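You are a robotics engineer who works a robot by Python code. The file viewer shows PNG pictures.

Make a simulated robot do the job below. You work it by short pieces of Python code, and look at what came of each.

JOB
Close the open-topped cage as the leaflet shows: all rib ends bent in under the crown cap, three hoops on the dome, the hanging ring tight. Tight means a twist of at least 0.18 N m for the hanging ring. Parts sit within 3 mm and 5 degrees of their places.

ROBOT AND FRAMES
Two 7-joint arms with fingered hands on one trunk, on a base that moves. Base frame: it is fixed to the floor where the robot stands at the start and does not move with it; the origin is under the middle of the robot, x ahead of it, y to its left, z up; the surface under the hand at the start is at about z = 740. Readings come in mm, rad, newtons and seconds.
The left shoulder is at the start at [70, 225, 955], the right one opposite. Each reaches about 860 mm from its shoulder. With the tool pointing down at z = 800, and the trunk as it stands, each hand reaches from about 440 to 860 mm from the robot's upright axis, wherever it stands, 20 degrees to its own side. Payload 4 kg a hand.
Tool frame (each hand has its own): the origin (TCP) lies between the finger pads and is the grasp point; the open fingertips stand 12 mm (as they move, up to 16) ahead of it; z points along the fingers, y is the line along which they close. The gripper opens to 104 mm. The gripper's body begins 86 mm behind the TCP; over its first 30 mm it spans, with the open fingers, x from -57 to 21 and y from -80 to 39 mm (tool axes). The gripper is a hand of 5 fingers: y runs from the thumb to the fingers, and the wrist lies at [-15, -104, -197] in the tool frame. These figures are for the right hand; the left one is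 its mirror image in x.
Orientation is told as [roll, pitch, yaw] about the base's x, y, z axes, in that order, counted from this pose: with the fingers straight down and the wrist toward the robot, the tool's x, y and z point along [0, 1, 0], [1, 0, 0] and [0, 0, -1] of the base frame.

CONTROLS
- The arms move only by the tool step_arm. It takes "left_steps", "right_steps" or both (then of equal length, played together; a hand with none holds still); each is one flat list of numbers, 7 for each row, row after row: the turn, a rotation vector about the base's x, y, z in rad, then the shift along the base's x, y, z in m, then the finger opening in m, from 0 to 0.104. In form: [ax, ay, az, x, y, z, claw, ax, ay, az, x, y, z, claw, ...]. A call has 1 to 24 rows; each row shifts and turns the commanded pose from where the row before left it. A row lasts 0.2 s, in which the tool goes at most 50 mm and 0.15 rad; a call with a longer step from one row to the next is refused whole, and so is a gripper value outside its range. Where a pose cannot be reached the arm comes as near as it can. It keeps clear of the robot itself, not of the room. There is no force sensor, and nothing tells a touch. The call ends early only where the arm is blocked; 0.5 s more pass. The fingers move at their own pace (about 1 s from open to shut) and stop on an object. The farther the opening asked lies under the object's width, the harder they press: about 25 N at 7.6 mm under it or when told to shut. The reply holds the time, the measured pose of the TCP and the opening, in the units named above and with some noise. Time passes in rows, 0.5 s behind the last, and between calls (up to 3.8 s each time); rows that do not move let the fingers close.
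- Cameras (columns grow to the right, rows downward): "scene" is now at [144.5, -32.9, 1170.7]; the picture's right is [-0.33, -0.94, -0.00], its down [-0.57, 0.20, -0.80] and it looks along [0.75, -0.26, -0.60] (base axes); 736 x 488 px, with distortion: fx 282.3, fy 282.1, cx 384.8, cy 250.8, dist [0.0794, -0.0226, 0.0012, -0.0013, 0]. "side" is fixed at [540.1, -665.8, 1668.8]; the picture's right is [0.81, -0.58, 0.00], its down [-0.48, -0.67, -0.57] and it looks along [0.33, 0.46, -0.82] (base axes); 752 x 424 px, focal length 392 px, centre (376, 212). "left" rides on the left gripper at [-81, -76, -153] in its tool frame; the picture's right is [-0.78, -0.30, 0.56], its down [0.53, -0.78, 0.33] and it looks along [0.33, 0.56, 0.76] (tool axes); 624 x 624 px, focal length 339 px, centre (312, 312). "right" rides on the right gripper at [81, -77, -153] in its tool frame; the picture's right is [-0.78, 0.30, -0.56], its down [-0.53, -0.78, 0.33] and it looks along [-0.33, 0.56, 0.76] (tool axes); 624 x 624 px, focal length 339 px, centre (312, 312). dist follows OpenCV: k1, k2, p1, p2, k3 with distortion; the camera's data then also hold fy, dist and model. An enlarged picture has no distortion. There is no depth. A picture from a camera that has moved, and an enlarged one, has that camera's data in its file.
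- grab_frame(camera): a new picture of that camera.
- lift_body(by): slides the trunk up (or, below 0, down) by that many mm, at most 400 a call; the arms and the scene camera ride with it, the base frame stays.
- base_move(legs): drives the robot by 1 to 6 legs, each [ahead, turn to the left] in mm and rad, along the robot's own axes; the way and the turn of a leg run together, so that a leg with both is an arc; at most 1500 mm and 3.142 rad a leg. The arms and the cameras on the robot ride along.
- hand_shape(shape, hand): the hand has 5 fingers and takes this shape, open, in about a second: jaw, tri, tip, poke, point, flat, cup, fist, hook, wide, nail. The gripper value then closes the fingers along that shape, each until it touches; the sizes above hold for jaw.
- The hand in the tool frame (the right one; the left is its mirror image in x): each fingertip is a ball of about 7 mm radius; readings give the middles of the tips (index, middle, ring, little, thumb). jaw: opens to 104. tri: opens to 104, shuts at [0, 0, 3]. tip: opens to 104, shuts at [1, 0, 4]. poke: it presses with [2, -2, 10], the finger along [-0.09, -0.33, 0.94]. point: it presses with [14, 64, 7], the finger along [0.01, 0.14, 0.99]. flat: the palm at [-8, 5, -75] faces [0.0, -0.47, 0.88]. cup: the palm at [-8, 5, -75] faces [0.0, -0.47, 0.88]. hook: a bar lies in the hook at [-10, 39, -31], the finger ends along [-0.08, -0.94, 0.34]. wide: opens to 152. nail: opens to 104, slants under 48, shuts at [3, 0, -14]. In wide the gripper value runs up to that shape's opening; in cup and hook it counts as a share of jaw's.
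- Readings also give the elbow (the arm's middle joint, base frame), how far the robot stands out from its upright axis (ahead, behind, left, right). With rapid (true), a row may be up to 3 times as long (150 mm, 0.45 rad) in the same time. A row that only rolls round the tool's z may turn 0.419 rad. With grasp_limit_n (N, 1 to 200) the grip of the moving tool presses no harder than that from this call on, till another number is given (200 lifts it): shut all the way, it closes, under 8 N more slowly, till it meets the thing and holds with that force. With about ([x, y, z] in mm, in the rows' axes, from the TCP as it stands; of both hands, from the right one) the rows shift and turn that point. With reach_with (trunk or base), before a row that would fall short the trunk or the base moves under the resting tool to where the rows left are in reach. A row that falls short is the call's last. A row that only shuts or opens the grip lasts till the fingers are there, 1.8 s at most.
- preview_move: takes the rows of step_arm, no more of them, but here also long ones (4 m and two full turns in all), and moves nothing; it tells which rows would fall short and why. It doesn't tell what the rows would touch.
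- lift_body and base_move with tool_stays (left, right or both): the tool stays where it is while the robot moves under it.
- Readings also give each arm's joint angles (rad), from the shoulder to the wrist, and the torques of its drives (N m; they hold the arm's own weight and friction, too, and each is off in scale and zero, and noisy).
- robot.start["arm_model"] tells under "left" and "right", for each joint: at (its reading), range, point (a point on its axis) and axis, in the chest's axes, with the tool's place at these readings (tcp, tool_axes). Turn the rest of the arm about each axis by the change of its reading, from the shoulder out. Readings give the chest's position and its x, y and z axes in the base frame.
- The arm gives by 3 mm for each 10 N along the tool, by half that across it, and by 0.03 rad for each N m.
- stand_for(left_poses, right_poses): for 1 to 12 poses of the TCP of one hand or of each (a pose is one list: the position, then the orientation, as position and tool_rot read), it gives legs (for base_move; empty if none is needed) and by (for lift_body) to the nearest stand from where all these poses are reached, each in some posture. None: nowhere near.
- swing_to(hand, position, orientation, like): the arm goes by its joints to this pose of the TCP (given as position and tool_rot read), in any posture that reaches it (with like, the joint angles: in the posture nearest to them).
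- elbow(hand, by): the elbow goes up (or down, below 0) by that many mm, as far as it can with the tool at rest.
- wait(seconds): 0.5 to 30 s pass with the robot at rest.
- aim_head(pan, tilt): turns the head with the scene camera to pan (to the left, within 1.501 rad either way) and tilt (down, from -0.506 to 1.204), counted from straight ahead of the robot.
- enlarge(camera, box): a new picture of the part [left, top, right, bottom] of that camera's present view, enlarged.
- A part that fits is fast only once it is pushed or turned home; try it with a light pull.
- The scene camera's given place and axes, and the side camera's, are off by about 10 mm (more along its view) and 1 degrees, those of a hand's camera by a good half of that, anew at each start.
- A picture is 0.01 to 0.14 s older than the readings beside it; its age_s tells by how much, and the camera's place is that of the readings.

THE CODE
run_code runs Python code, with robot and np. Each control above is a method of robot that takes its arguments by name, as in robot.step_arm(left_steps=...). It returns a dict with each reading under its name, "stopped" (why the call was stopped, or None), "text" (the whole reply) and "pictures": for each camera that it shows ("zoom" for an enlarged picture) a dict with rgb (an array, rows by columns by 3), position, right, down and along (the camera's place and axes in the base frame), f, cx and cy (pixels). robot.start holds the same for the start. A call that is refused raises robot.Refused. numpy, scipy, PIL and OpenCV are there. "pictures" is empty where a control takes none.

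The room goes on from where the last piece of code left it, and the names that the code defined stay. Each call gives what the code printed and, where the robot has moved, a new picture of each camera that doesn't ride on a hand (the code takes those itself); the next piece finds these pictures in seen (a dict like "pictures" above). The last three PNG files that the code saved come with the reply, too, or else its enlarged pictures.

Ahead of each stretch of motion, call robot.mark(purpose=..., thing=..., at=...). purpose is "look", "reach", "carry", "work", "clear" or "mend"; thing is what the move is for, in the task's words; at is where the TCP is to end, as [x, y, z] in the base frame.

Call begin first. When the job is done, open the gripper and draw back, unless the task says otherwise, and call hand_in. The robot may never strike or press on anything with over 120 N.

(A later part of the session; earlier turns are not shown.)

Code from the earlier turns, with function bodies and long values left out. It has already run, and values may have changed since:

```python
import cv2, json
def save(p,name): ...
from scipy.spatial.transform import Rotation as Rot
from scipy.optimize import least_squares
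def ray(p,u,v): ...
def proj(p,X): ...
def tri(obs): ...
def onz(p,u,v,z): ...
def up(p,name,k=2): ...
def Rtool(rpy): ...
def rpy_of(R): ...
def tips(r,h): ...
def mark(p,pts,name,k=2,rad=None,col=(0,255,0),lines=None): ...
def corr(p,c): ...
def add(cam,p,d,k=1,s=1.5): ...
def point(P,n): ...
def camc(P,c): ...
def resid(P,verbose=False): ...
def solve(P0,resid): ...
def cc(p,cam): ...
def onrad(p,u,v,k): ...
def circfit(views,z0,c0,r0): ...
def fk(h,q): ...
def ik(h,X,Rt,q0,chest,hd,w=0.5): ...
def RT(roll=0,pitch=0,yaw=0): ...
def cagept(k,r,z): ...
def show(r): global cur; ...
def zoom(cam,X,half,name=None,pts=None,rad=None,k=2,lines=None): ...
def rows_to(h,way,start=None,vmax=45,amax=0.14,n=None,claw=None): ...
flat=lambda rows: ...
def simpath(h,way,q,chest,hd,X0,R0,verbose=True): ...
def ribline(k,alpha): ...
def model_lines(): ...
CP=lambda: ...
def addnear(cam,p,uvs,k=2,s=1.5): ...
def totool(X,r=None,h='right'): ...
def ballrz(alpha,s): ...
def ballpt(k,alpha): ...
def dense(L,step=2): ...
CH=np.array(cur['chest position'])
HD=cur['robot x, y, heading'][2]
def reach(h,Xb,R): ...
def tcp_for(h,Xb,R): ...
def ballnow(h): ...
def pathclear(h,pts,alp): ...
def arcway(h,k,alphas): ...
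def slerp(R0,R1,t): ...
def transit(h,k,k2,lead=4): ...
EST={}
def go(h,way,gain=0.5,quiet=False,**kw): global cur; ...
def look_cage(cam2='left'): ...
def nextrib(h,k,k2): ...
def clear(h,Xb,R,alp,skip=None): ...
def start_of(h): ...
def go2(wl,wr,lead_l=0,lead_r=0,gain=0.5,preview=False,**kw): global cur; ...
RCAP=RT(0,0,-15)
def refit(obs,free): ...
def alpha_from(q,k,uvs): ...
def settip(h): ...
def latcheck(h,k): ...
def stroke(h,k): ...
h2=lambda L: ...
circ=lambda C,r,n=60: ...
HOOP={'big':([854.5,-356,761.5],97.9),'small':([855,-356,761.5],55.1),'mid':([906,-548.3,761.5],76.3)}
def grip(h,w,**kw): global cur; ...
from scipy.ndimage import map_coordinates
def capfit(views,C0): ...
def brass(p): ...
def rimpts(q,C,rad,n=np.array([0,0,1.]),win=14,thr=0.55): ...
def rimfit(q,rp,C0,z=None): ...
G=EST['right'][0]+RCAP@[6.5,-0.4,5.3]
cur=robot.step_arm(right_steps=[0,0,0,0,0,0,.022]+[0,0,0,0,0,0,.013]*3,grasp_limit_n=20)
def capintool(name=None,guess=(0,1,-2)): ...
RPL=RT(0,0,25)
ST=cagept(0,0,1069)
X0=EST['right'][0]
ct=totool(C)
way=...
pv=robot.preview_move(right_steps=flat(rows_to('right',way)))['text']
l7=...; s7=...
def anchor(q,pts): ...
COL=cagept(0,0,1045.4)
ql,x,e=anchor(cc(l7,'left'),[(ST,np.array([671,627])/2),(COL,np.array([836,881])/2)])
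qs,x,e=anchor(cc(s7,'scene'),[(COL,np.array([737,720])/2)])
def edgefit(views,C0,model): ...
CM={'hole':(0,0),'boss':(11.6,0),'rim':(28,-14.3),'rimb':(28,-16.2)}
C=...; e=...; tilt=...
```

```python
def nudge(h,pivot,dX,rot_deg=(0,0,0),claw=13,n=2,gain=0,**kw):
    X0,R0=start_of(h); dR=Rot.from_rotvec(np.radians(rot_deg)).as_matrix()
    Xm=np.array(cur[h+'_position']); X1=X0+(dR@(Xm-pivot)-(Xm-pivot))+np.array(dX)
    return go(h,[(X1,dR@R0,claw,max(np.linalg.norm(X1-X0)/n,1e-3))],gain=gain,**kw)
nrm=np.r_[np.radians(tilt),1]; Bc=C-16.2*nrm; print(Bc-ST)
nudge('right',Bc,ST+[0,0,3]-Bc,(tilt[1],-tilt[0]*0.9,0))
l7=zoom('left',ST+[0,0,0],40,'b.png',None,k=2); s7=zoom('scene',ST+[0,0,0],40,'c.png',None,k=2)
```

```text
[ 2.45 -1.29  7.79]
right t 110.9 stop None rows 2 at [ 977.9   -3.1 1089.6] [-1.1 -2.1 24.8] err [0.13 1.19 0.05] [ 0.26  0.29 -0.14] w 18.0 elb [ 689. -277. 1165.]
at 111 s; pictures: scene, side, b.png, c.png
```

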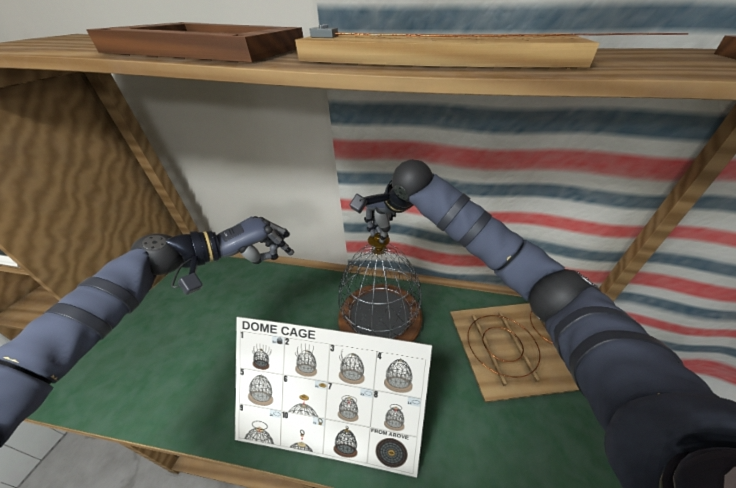

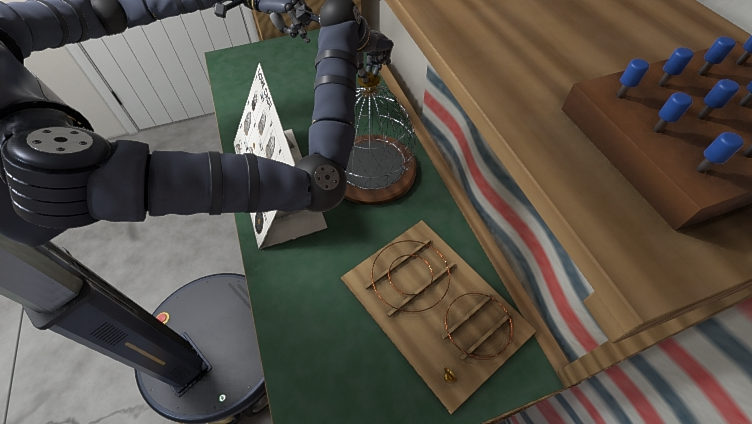

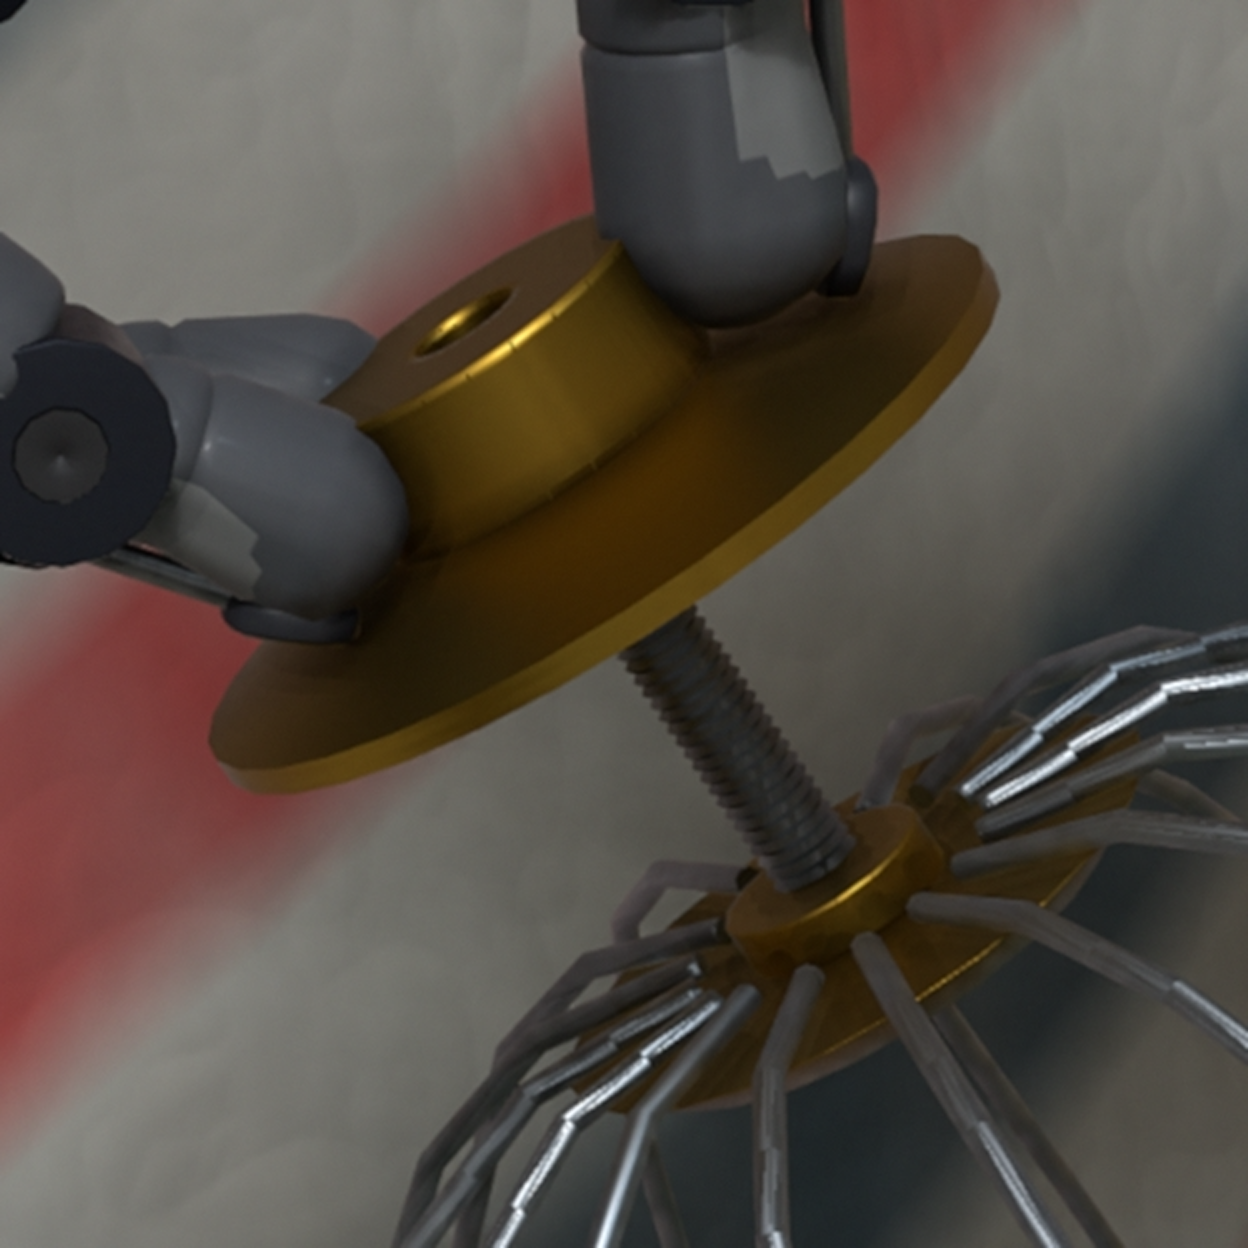

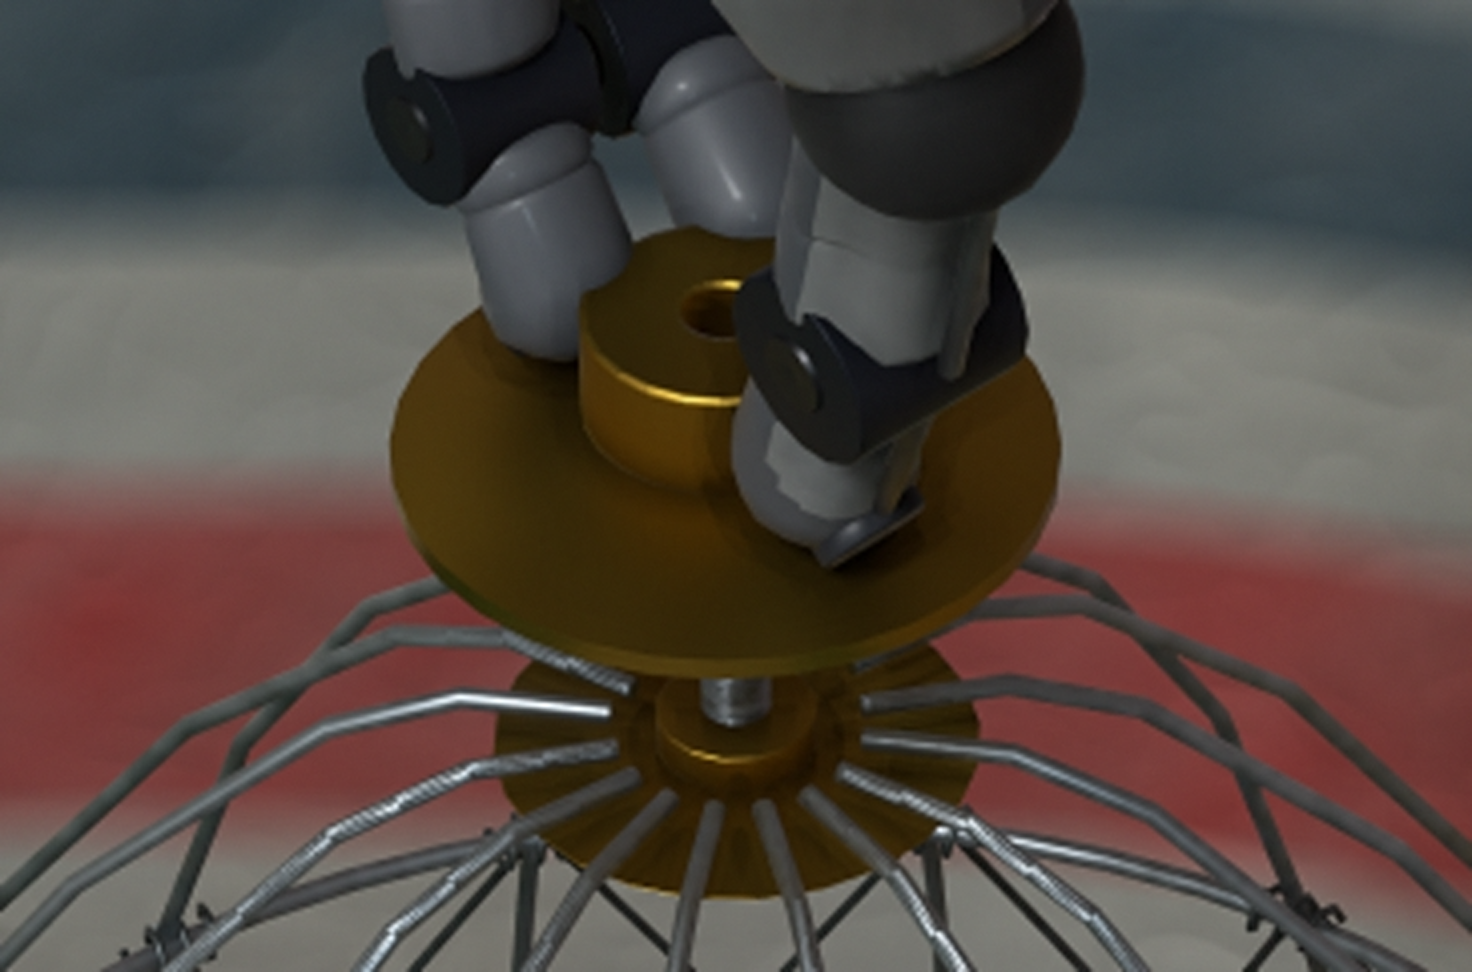

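```python
ql,x,e=anchor(cc(l7,'left'),[(COL,np.array([817,864])/2)]); print(x,e)
print('stud line check',proj(ql,[COL,COL+[0,0,10],COL+[0,0,20]])*2)
qs,x,e=anchor(cc(s7,'scene'),[(COL,np.array([736,709])/2)]); print(x,e)
C,tilt,e=edgefit([(ql,{'hole':h2([(464,321)]),'boss':h2([(360,427),(468,375),(555,315),(618,245)]),'rim':h2([(210,740),(255,768),(420,722),(600,625),(780,495),(920,368),(981,275),(940,235),(255,655)]),'rimb':h2([(265,795),(430,748),(612,655),(795,520),(935,392),(999,297)])}),
 (qs,{'hole':h2([(723,311)]),'boss':h2([(583,320),(630,380),(715,402)]),'rim':h2([(391,447),(1061,447),(725,660),(460,325),(1035,365),(520,613)]),'rimb':h2([(725,679),(500,620),(960,617)])})],ST+[0,0,19],CM)
nrm=np.r_[np.radians(tilt),1]; Bc=C-16.2*nrm; print(C-ST,tilt,e,Bc-ST)
mark(ql,[ST,COL,C,Bc],'a.png',k=2,lines=[circ(C-14.3*nrm,28),circ(C,11.6),np.array([COL,COL+[0,0,45]])])
```

```text
[-9.29 -0.04  0.04] [0. 0.]
stud line check [[817.   864.  ]
 [735.47 743.6 ]
 [652.86 621.58]]
[0.62 0.04 0.  ] [ 0. -0.]
[-0.86  0.27 20.09] [ 0.1  -0.71] 0.26770544825140424 [-0.89  0.47  3.89]
at 111 s; pictures: a.png
```

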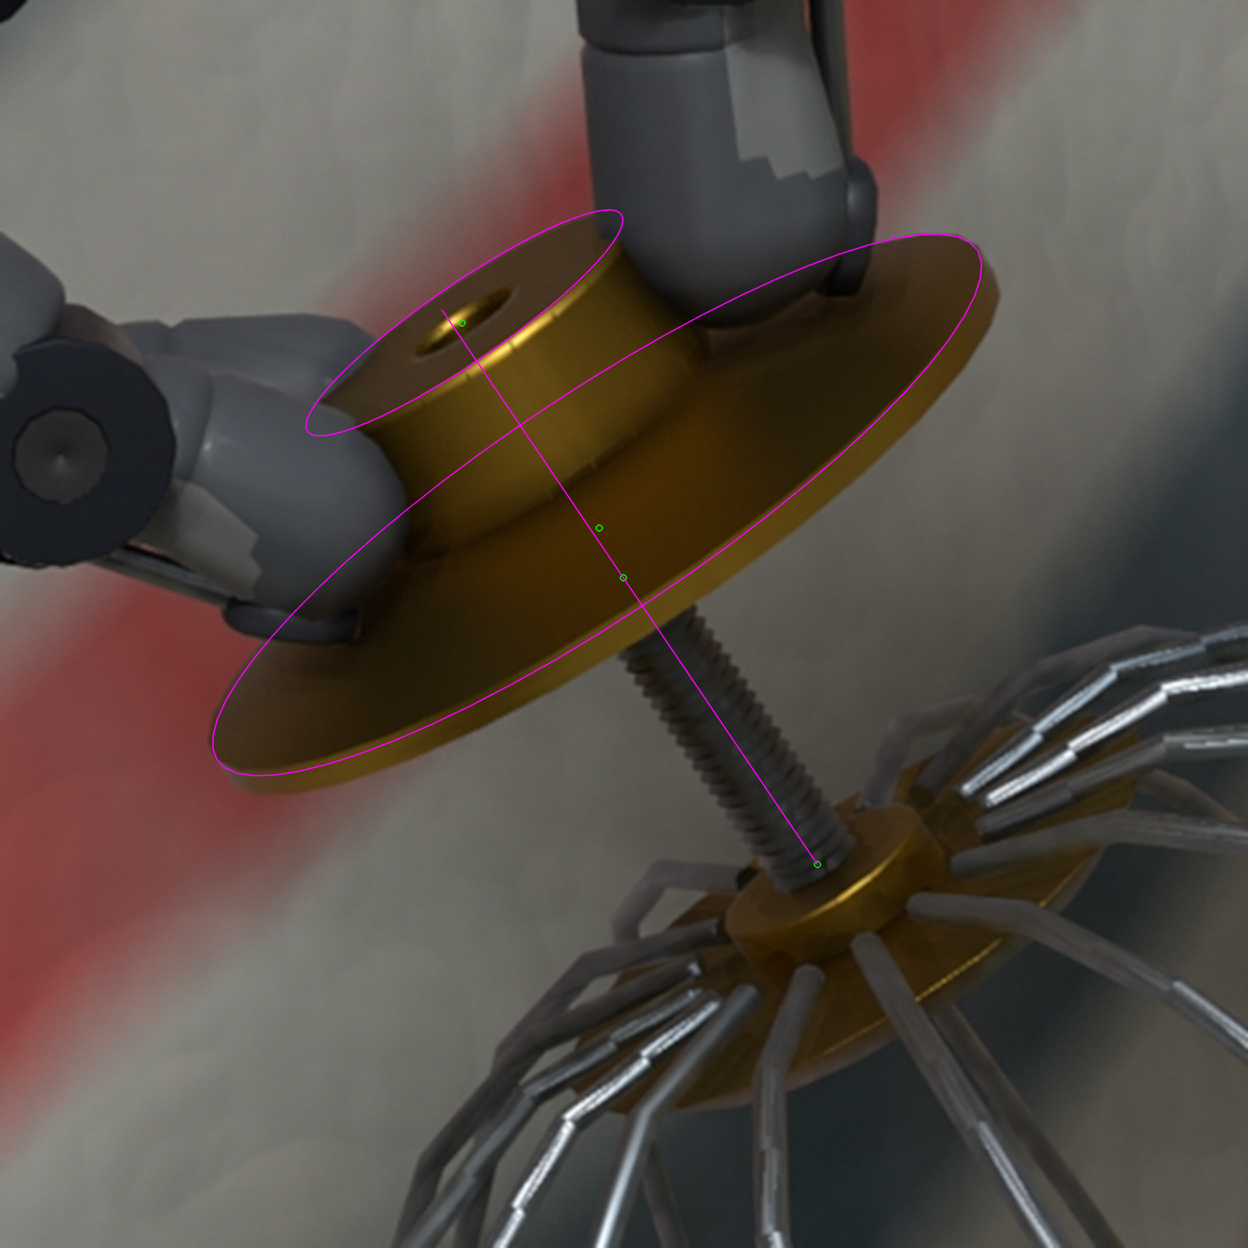

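```python
X0,R0=EST['right']
go('right',[(X0+[0.7,-0.5,-2.5],R0,13,4),(X0+[0.7,-0.5,-16],R0,13,3)],gain=0)
print(cur['right_fingertips'],cur['right_joint torques'])
l7=zoom('left',ST+[0,0,-8],40,'b.png',[COL,ST],k=1); s7=zoom('scene',ST+[0,0,-8],40,'c.png',[COL,ST],k=1)
```

```text
right t 112.3 stop None rows 6 at [ 977.9   -2.8 1073.8] [-1.1 -2.1 24.8] err [-0.57  1.99  0.25] [ 0.26  0.29 -0.14] w 18.0 elb [ 688. -276. 1158.]
[[9.0, 13.3, 2.7], [-9.0, 13.9, 2.8], [-24.7, -4.5, -65.5], [-36.8, -5.2, -69.7], [-0.5, -16.7, 2.3]] [18.53, 2.19, 7.34, 4.47, -0.65, 0.66, 0.1]
at 112 s; pictures: scene, side, b.png, c.png
```

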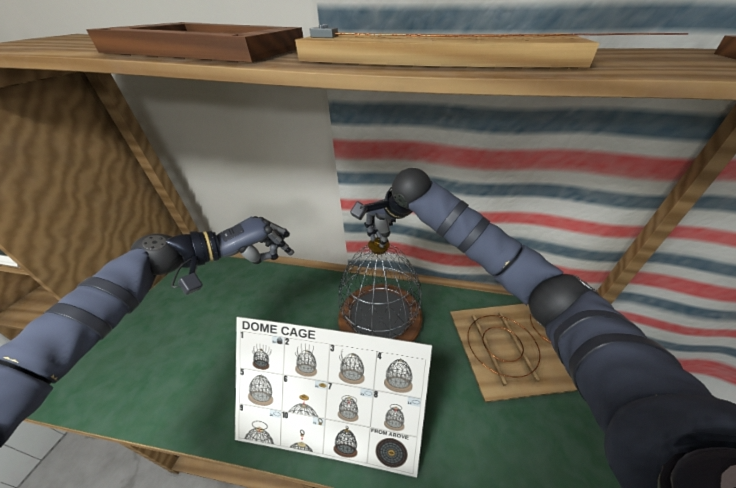

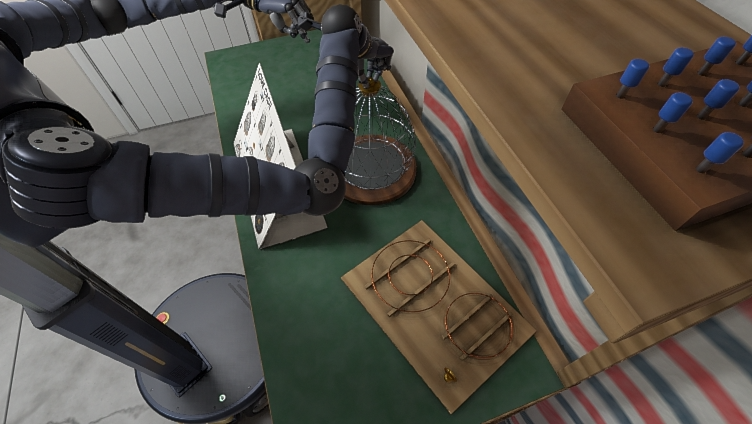

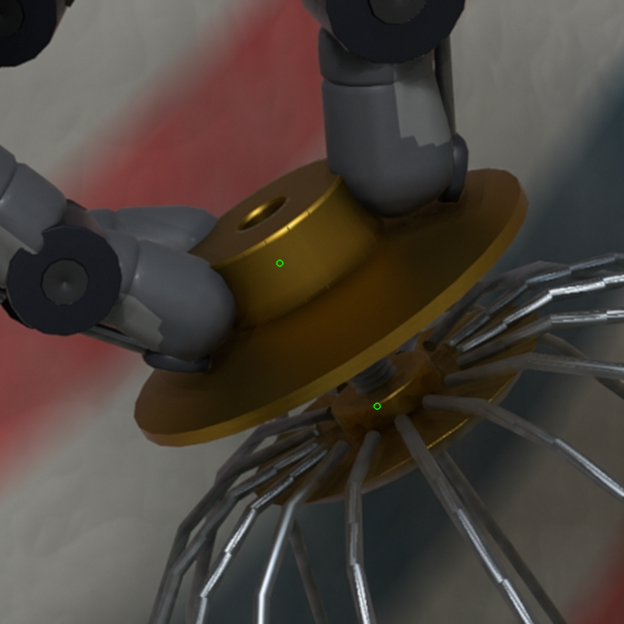

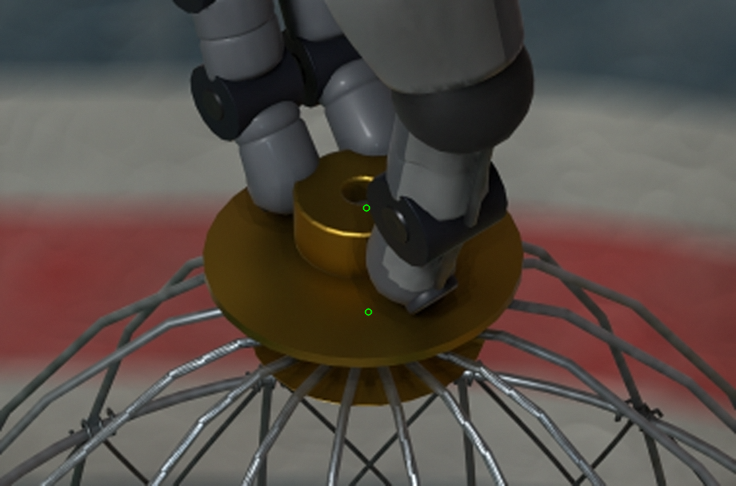

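```python
X0,R0=EST['right']
go('right',[(X0+[0,0,-10],R0,13,4),(X0+[0,0,-15.5],R0,13,2)],gain=0)
print(cur['right_fingertips'],cur['right_joint torques'])
l7=zoom('left',ST+[0,0,-15],40,'b.png',None,k=2); s7=zoom('scene',ST+[0,0,-15],40,'c.png',[COL,ST],k=1)
```

```text
right t 113.9 stop None rows 6 at [ 977.2   -2.6 1061.6] [-1.1 -2.3 24.8] err [-1.27  2.19  3.55] [ 0.35  0.09 -0.14] w 18.4 elb [ 683. -279. 1153.]
[[9.0, 13.3, 2.7], [-9.0, 13.9, 2.8], [-24.7, -4.5, -65.5], [-36.8, -5.2, -69.7], [-0.5, -16.7, 2.3]] [16.51, 1.84, 5.85, 3.04, -0.4, 0.08, -0.03]
at 114 s; pictures: scene, side, b.png, c.png
```

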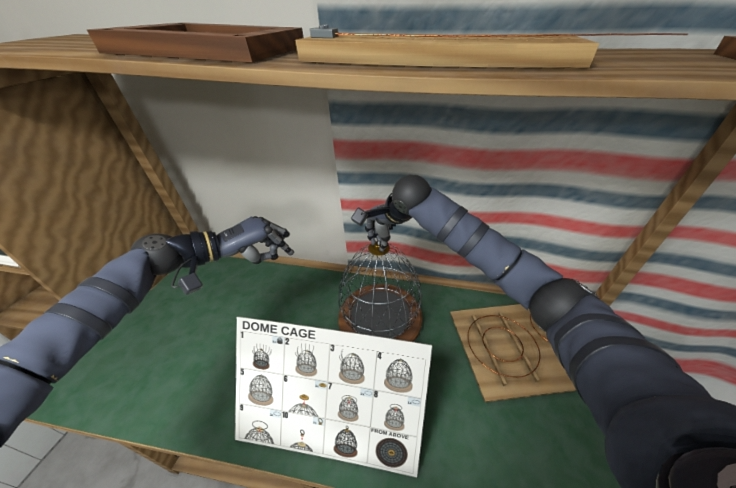

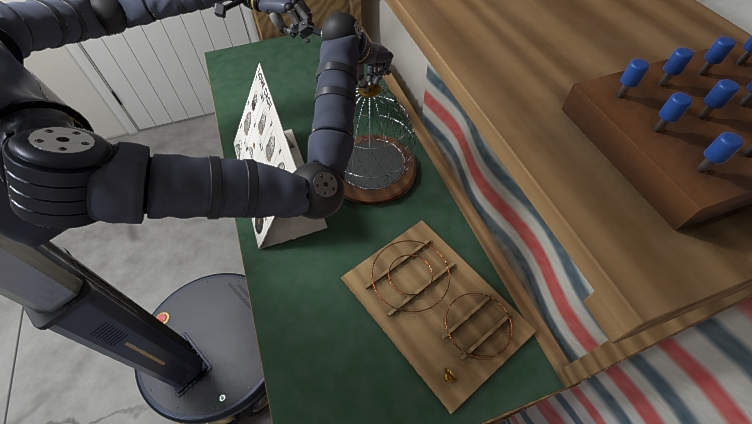

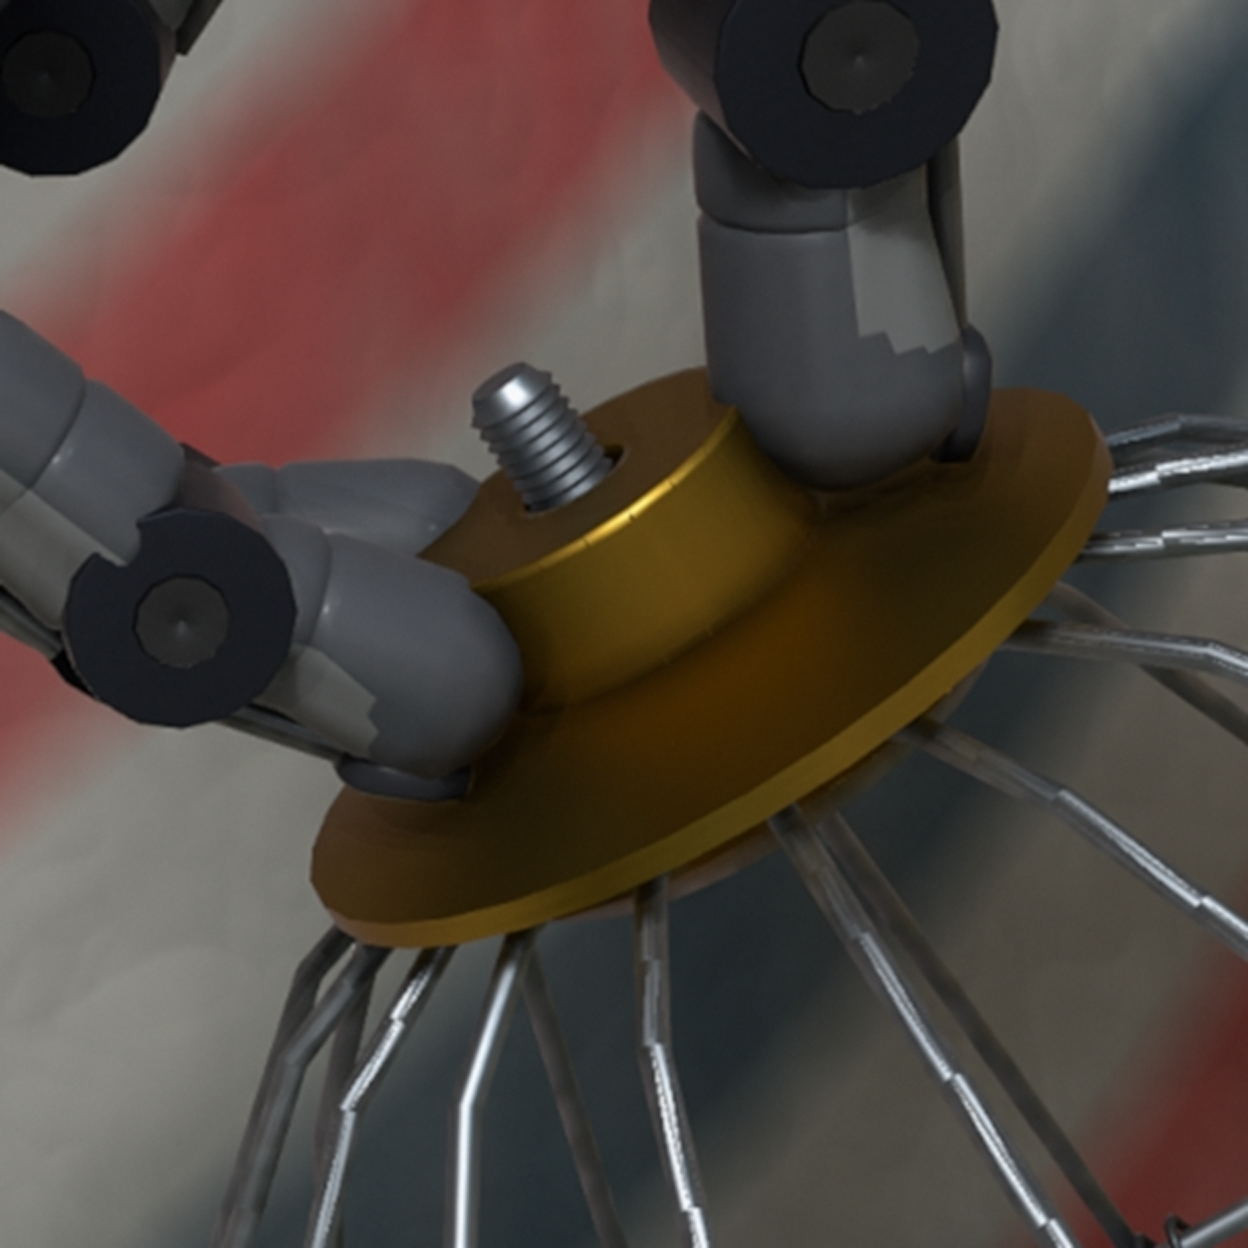

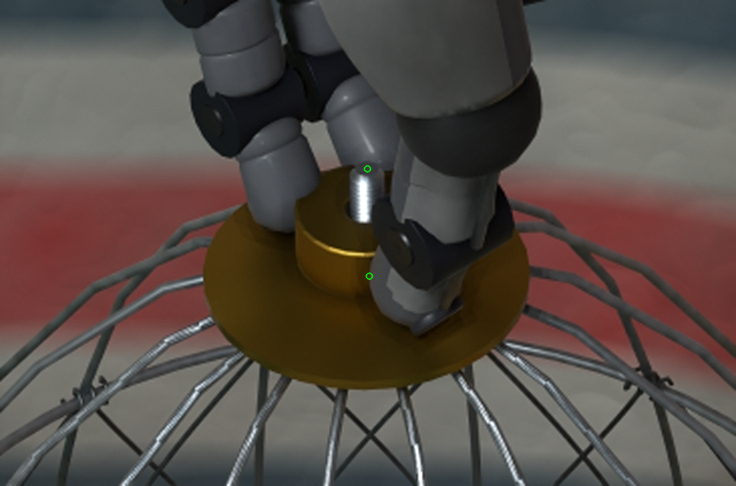

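```python
X0,R0=EST['right']
RH=RT(0,-25,0)
HP=np.array([854.5-97.9,-356,761.3])
robot.mark(purpose='clear',thing='crown cap',at=[965,-45,1100])
go('right',[(X0+[0,0,2.5],R0,28,5)],gain=0,grasp_limit_n=200)
way=[(X0+[0,0,14],R0,40,12),(X0+[-8,-15,45],R0,45,35),([905,-190,1060],slerp(R0,RH,.4),45,48),([790,-330,900],slerp(R0,RH,.9),45,48),(HP+[-8,0,75],RH,45,35)]
simpath('right',way,np.array(cur['right_joint angles']),CH,HD,*start_of('right'))
pv=robot.preview_move(right_steps=flat(rows_to('right',way)))['text']; print(pv[:120])
robot.mark(purpose='reach',thing='large hoop',at=HP.tolist())
go('right',way,gain=0.5)
cur=robot.hand_shape(shape='tip',hand='right'); print(cur['right_fingertips'],cur['right_joint angles'])
zoom('left',ST+[0,0,-15],45,'a.png',None,k=1); zoom('scene',ST+[0,0,-15],45,'b.png',[COL,ST],k=1)
rh1=robot.grab_frame(camera='right')['pictures']['right']; mark(cc(rh1,'right'),[HP],'c.png',lines=[circ(*v) for v in HOOP.values()])
```

```text
right t 114.6 stop None rows 1 at [ 977.8   -2.7 1061.6] [-1.1 -2.  24.8] err [-0.67  2.09  1.05] [ 0.23  0.35 -0.2 ] w 23.1 elb [ 683. -279. 1153.]
[ 978.   -5. 1072.] 0.0 [ 1.06  0.53 -0.82  1.5   0.74 -1.35  0.43] elb [ 686. -277. 1157.] wr [ 881.  -61. 1265.]
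[ 970.  -20. 1103.] 0.0 [ 1.09  0.57 -0.79  1.56  0.79 -1.41  0.42] elb [ 687. -290. 1169.] wr [ 873.  -76. 1296.]
[ 905. -190. 1060.] 0.0 [ 0.6   1.14 -0.59  2.    0.77 -1.08  0.65] elb [ 553. -449. 1178.] wr [ 771. -235. 1233.]
[ 790. -330.  900.] 0.0 [-0.17  1.57 -0.77  2.03 -0.65 -0.72  2.22] elb [ 476. -500. 1275.] wr [ 618. -351. 1042.]
[ 749. -356.  836.] 0.0 [-0.28  1.45 -0.85  1.88 -0.95 -0.82  2.45] elb [ 461. -498. 1232.] wr [ 571. -371.  971.]
every row is in reach
right fingertips at the last pose, as now bent (base frame): [[767.0, -348.0, 840.0], [765.0, -366
right t 118.3 stop None rows 16 at [ 746.7 -356.   835.6] [  0.2 -25.    0.1] err [-1.9  0.  -0.7] [ 0.21 -0.04  0.21] w 43.9 elb [ 464. -498. 1233.]
[[1.4, 58.0, 1.7], [-9.3, -4.0, -43.7], [-24.4, -6.9, -55.2], [-36.6, -8.7, -61.1], [-0.3, -58.2, 1.7]] [-0.298, 1.449, -0.831, 1.887, -0.956, -0.824, 2.456]
at 119 s; pictures: scene, side, a.png, b.png, c.png
```

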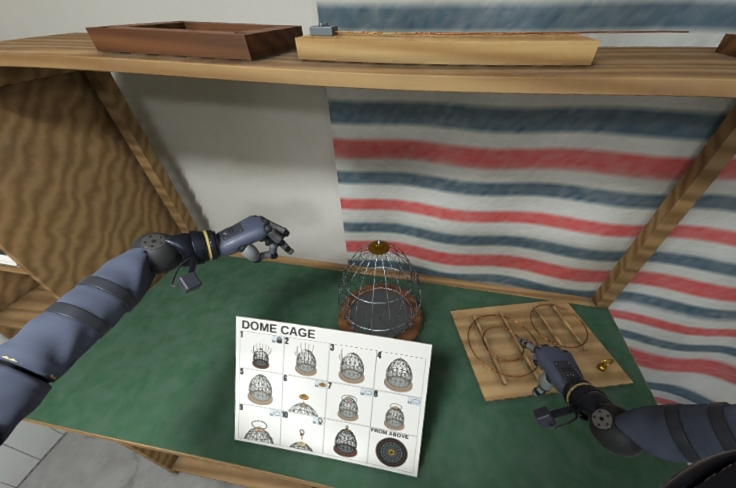

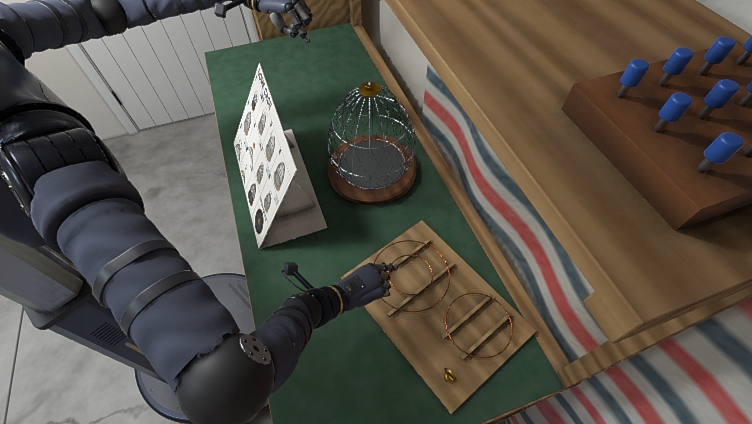

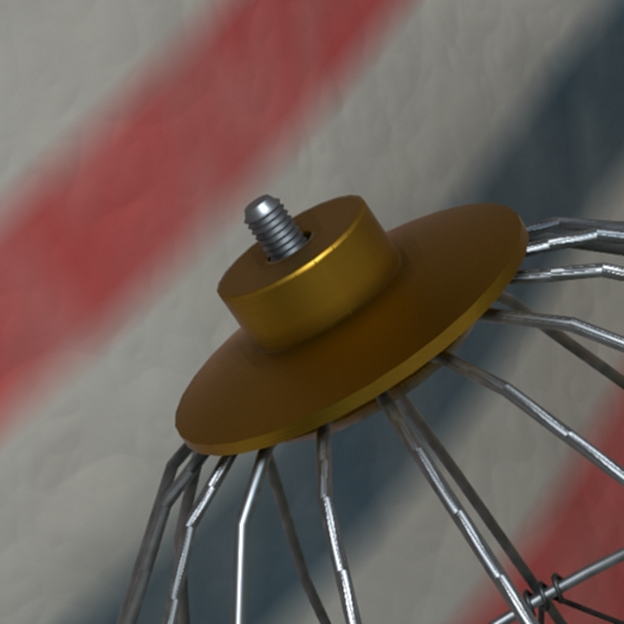

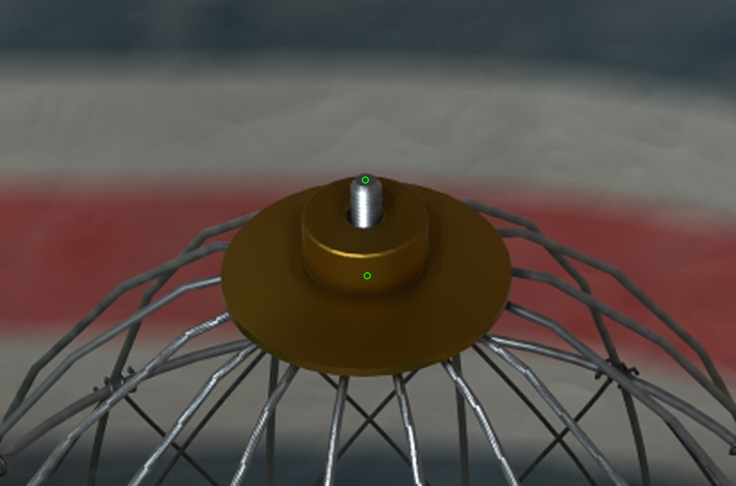

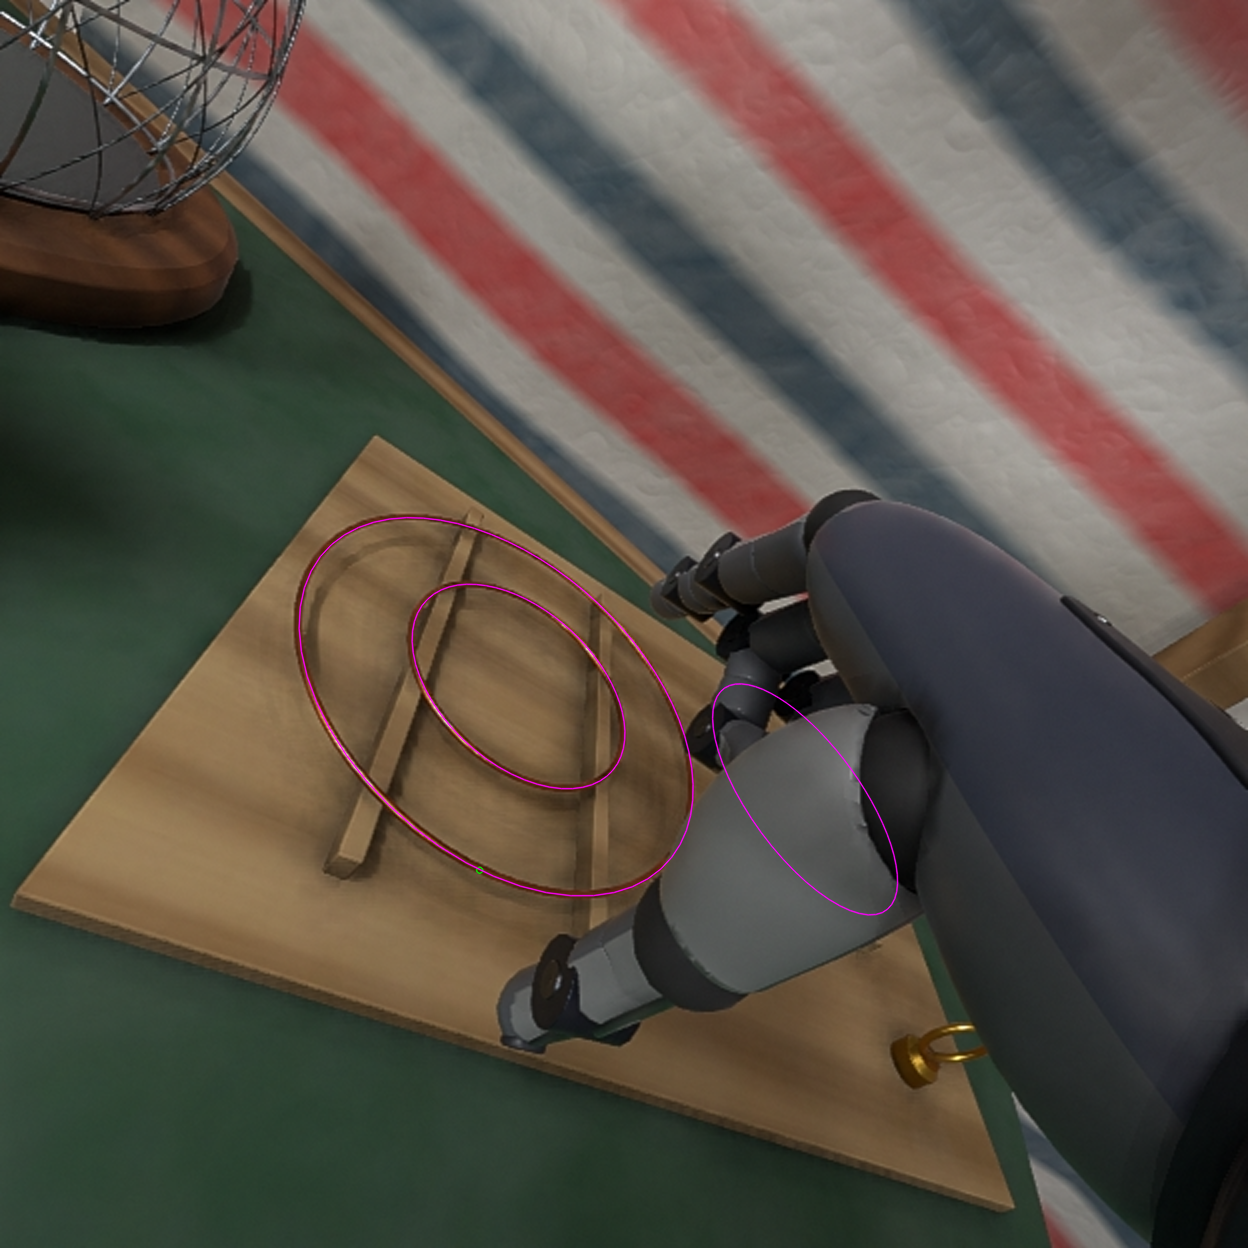

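```python
def copper(p):
    im=cv2.GaussianBlur(p['rgb'].astype(float),(0,0),0.8); return (im[...,0]-im[...,1])/(im[...,0]+im[...,1]+12)
def basis(n):
    n=np.array(n,float); n/=np.linalg.norm(n); e1=np.cross([0,1,0],n); e1/=np.linalg.norm(e1); return e1,np.cross(n,e1),n
def circ3(C,r,n,m=121):
    e1,e2,n=basis(n); t=np.linspace(0,2*np.pi,m)[:,None]; return np.array(C)+r*(np.cos(t)*e1+np.sin(t)*e2)
def hooppts(q,C,r,n=(0,0,1),win_mm=6,thr=.2):
    F=copper(q); Xs=circ3(C,r,n); pr=proj(q,Xs); out=[]
    for i in range(len(pr)-1):
        dep=(Xs[i]-q['position'])@q['along']
        if dep<30: continue
        tg=pr[i+1]-pr[i-1 if i else -2]; d=np.array([-tg[1],tg[0]])/np.linalg.norm(tg); sc=q['f']/dep
        t=np.arange(-win_mm*sc,win_mm*sc,.25); pts=pr[i]+t[:,None]*d
        if pts.min()<1 or pts[:,0].max()>F.shape[1]-2 or pts[:,1].max()>F.shape[0]-2: continue
        v=map_coordinates(F,[pts[:,1],pts[:,0]],order=1); bg=np.percentile(v,35)
        if v.max()<thr or v.max()-bg<.08: continue
        m=v>bg+.4*(v.max()-bg); idx=np.where(m)[0]; wd=(idx[-1]-idx[0])*.25/sc
        if idx[0]==0 or idx[-1]==len(t)-1 or wd<1.5 or wd>5.5: continue
        out.append(pr[i]+d*(t[idx[0]]+t[idx[-1]])/2+.5)
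    return np.array(out)
def hoopfit(qs,C,r,n=(0,0,1),free_r=False,level=False,wins=(8,5),thr=.2):
    n=np.array(n,float); x=np.r_[C,n[0]/n[2],n[1]/n[2],r]
    for w in wins:
        pts=[hooppts(q,x[:3],x[5],[x[3],x[4],1],w,thr) for q in qs]
        def f(x):
            Xs=circ3(x[:3],x[5],[x[3],x[4],1],721); out=[]
            for q,uv in zip(qs,pts):
                if len(uv)==0: continue
                pr=proj(q,Xs)[:-1]; dep=(Xs[:-1]-q['position'])@q['along']; pr[dep<20]=1e5
                i=np.linalg.norm(pr[None]-uv[:,None],axis=2).argmin(1); tg=pr[(i+1)%720]-pr[i-1]; tg/=np.linalg.norm(tg,axis=1)[:,None]+1e-9
                d=uv-pr[i]; out+=list((tg[:,0]*d[:,1]-tg[:,1]*d[:,0])*dep[i]/q['f'])
            out+=[0 if free_r else (x[5]-r)*50]+([x[3]*3e3,x[4]*3e3] if level else [])
            return out
        s=least_squares(f,x,x_scale=[1,1,1,.02,.02,1],loss='soft_l1',f_scale=.4); x=s.x
    print('hoop',x[:3],'tilt',np.degrees(np.arctan(x[3:5])),'r',round(x[5],2),'n',[len(p) for p in pts],'rms',round(np.std(s.fun),2))
    return x[:3],np.array([x[3],x[4],1])/np.linalg.norm([x[3],x[4],1]),x[5]
WT=np.array([1,0,3.5])
go('right',[(HP-RH@WT+[-3,0,45],RH,50,16),(HP-RH@WT+[0,0,18],RH,12,10)],gain=0.5); print(cur['right_fingertips'])
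rh2=zoom('right',HOOP['big'][0],130); sh2=zoom('scene',HOOP['big'][0],120); dh2=zoom('side',HOOP['big'][0],120)
Cb,nb,rb=hoopfit([cc(rh1,'right'),cc(rh2,'right'),cc(sh2,'scene'),cc(dh2,'side')],*HOOP['big'],free_r=True,level=True)
Cb2,_,_=hoopfit([cc(rh2,'right')],Cb,rb,level=True)
hoopfit([cc(rh1,'right'),cc(rh2,'right'),cc(sh2,'scene'),cc(dh2,'side')],*HOOP['small'],free_r=True,level=True)
zoom('right',np.array(cur['right_position'])+[0,0,-8],35,'a.png',tips(cur,'right')[[0,4]],7,k=2,lines=[circ(Cb,rb,200)]);
```

```text
right t 120.7 stop None rows 5 at [ 755.7 -356.4  782.6] [  0.2 -25.    0.1] err [0.58 0.6  0.13] [ 0.21 -0.04  0.21] w 16.3 elb [ 443. -488. 1172.]
[[1.1, 13.1, 4.0], [-9.1, -3.3, -46.6], [-25.0, -6.1, -54.8], [-37.4, -8.5, -61.9], [-0.3, -14.7, 3.1]]
hoop [ 854.31 -355.59  761.49] tilt [ 0.   -0.02] r 97.67 n [98, 69, 103, 99] rms 0.52
hoop [ 854.95 -355.59  762.01] tilt [ 0. -0.] r 97.67 n [70] rms 0.07
hoop [ 854.22 -355.66  761.61] tilt [ 0. -0.] r 54.86 n [111, 96, 115, 117] rms 0.52
at 121 s; pictures: scene, side, a.png
```

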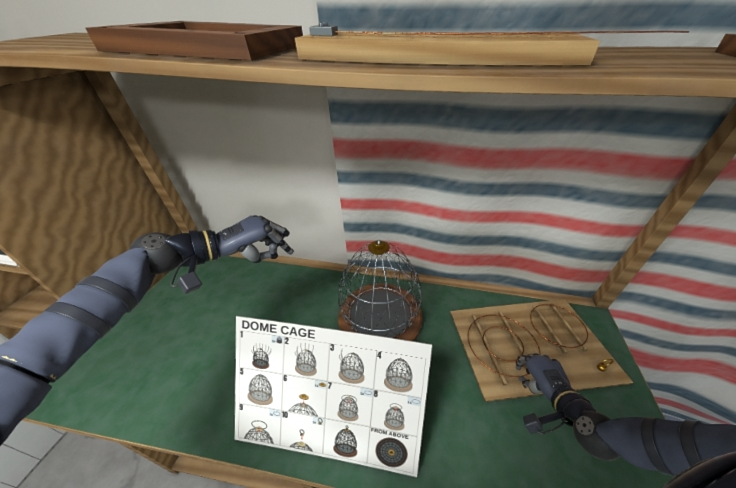

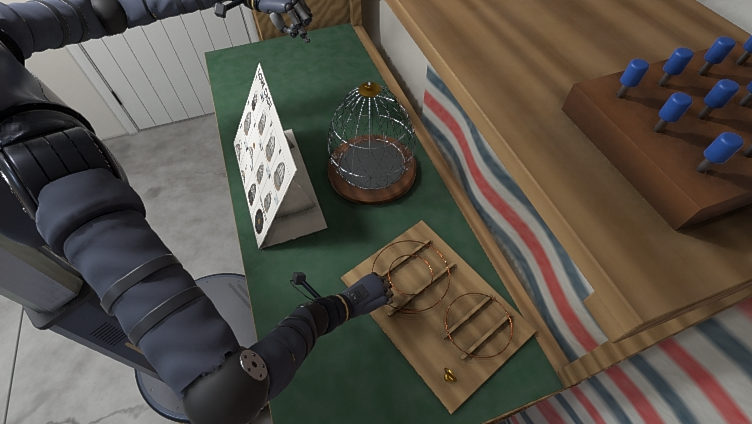

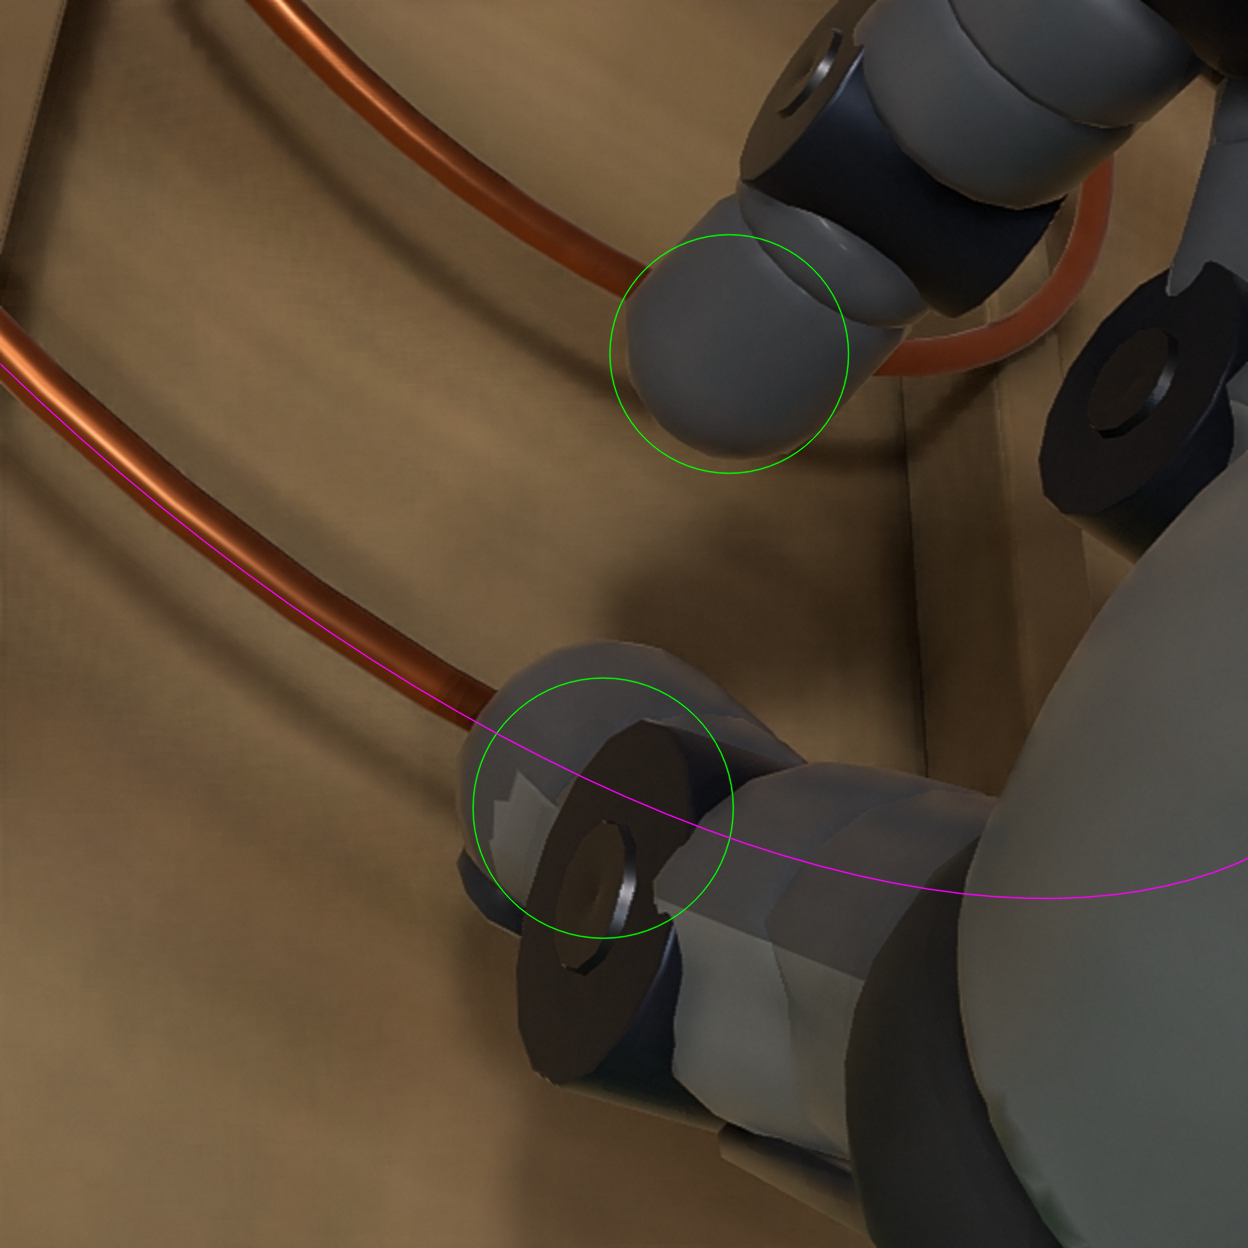

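```python
WT=np.array([0.5,-0.3,3.0])
HPm=Cb2-[rb,0,0]; d=HPm-(np.array(cur['right_position'])+Rtool(cur['right_tool_rot'])@WT); print(d)
X0,R0=EST['right']
go('right',[(X0+d*[1,1,.6],R0,11,11),(X0+d,R0,11,8)],gain=0); print(cur['right_fingertips'])
def wire_in_tool(C,r,name=None,n=(0,0,1),level=True,half=130,wins=(8,5)):
    p=zoom('right',C,half); q=cc(p,'right'); C2,n2,_=hoopfit([q],C,r,n,level=level,wins=wins)
    Xs=circ3(C2,r,n2,721); Xt=np.array([totool(X) for X in Xs]); i=np.linalg.norm(Xt-WT,axis=1).argmin(); print('wire in tool',Xt[i],'centre',totool(C2))
    if name: zoom('right',np.array(cur['right_position']),30,name,tips(cur,'right')[[0,4]],7,k=1,lines=[Xs])
    return C2,n2,Xt[i]
wire_in_tool(Cb2,rb,'a.png')
zoom('scene',HPm,35,'b.png',tips(cur,'right')[[0,4]],7,k=1,lines=[circ(Cb,rb,200)]);
```

```text
[  0.58   0.29 -17.75]
right t 121.6 stop None rows 2 at [ 754.9 -354.6  765.6] [  0.2 -25.    0.1] err [-1.09  1.81  0.81] [ 0.1  -0.02  0.11] w 10.7 elb [ 439. -479. 1156.]
[[1.4, 12.3, 4.2], [-9.1, -3.3, -46.6], [-25.0, -6.1, -54.8], [-35.7, -8.8, -62.3], [0.6, -11.8, 2.9]]
hoop [ 855.68 -354.31  760.84] tilt [ 0. -0.] r 97.67 n [74] rms 0.12
wire in tool [0.26 0.8  5.63] centre [-0.1  89.3  46.97]
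at 122 s; pictures: scene, side, a.png, b.png
```

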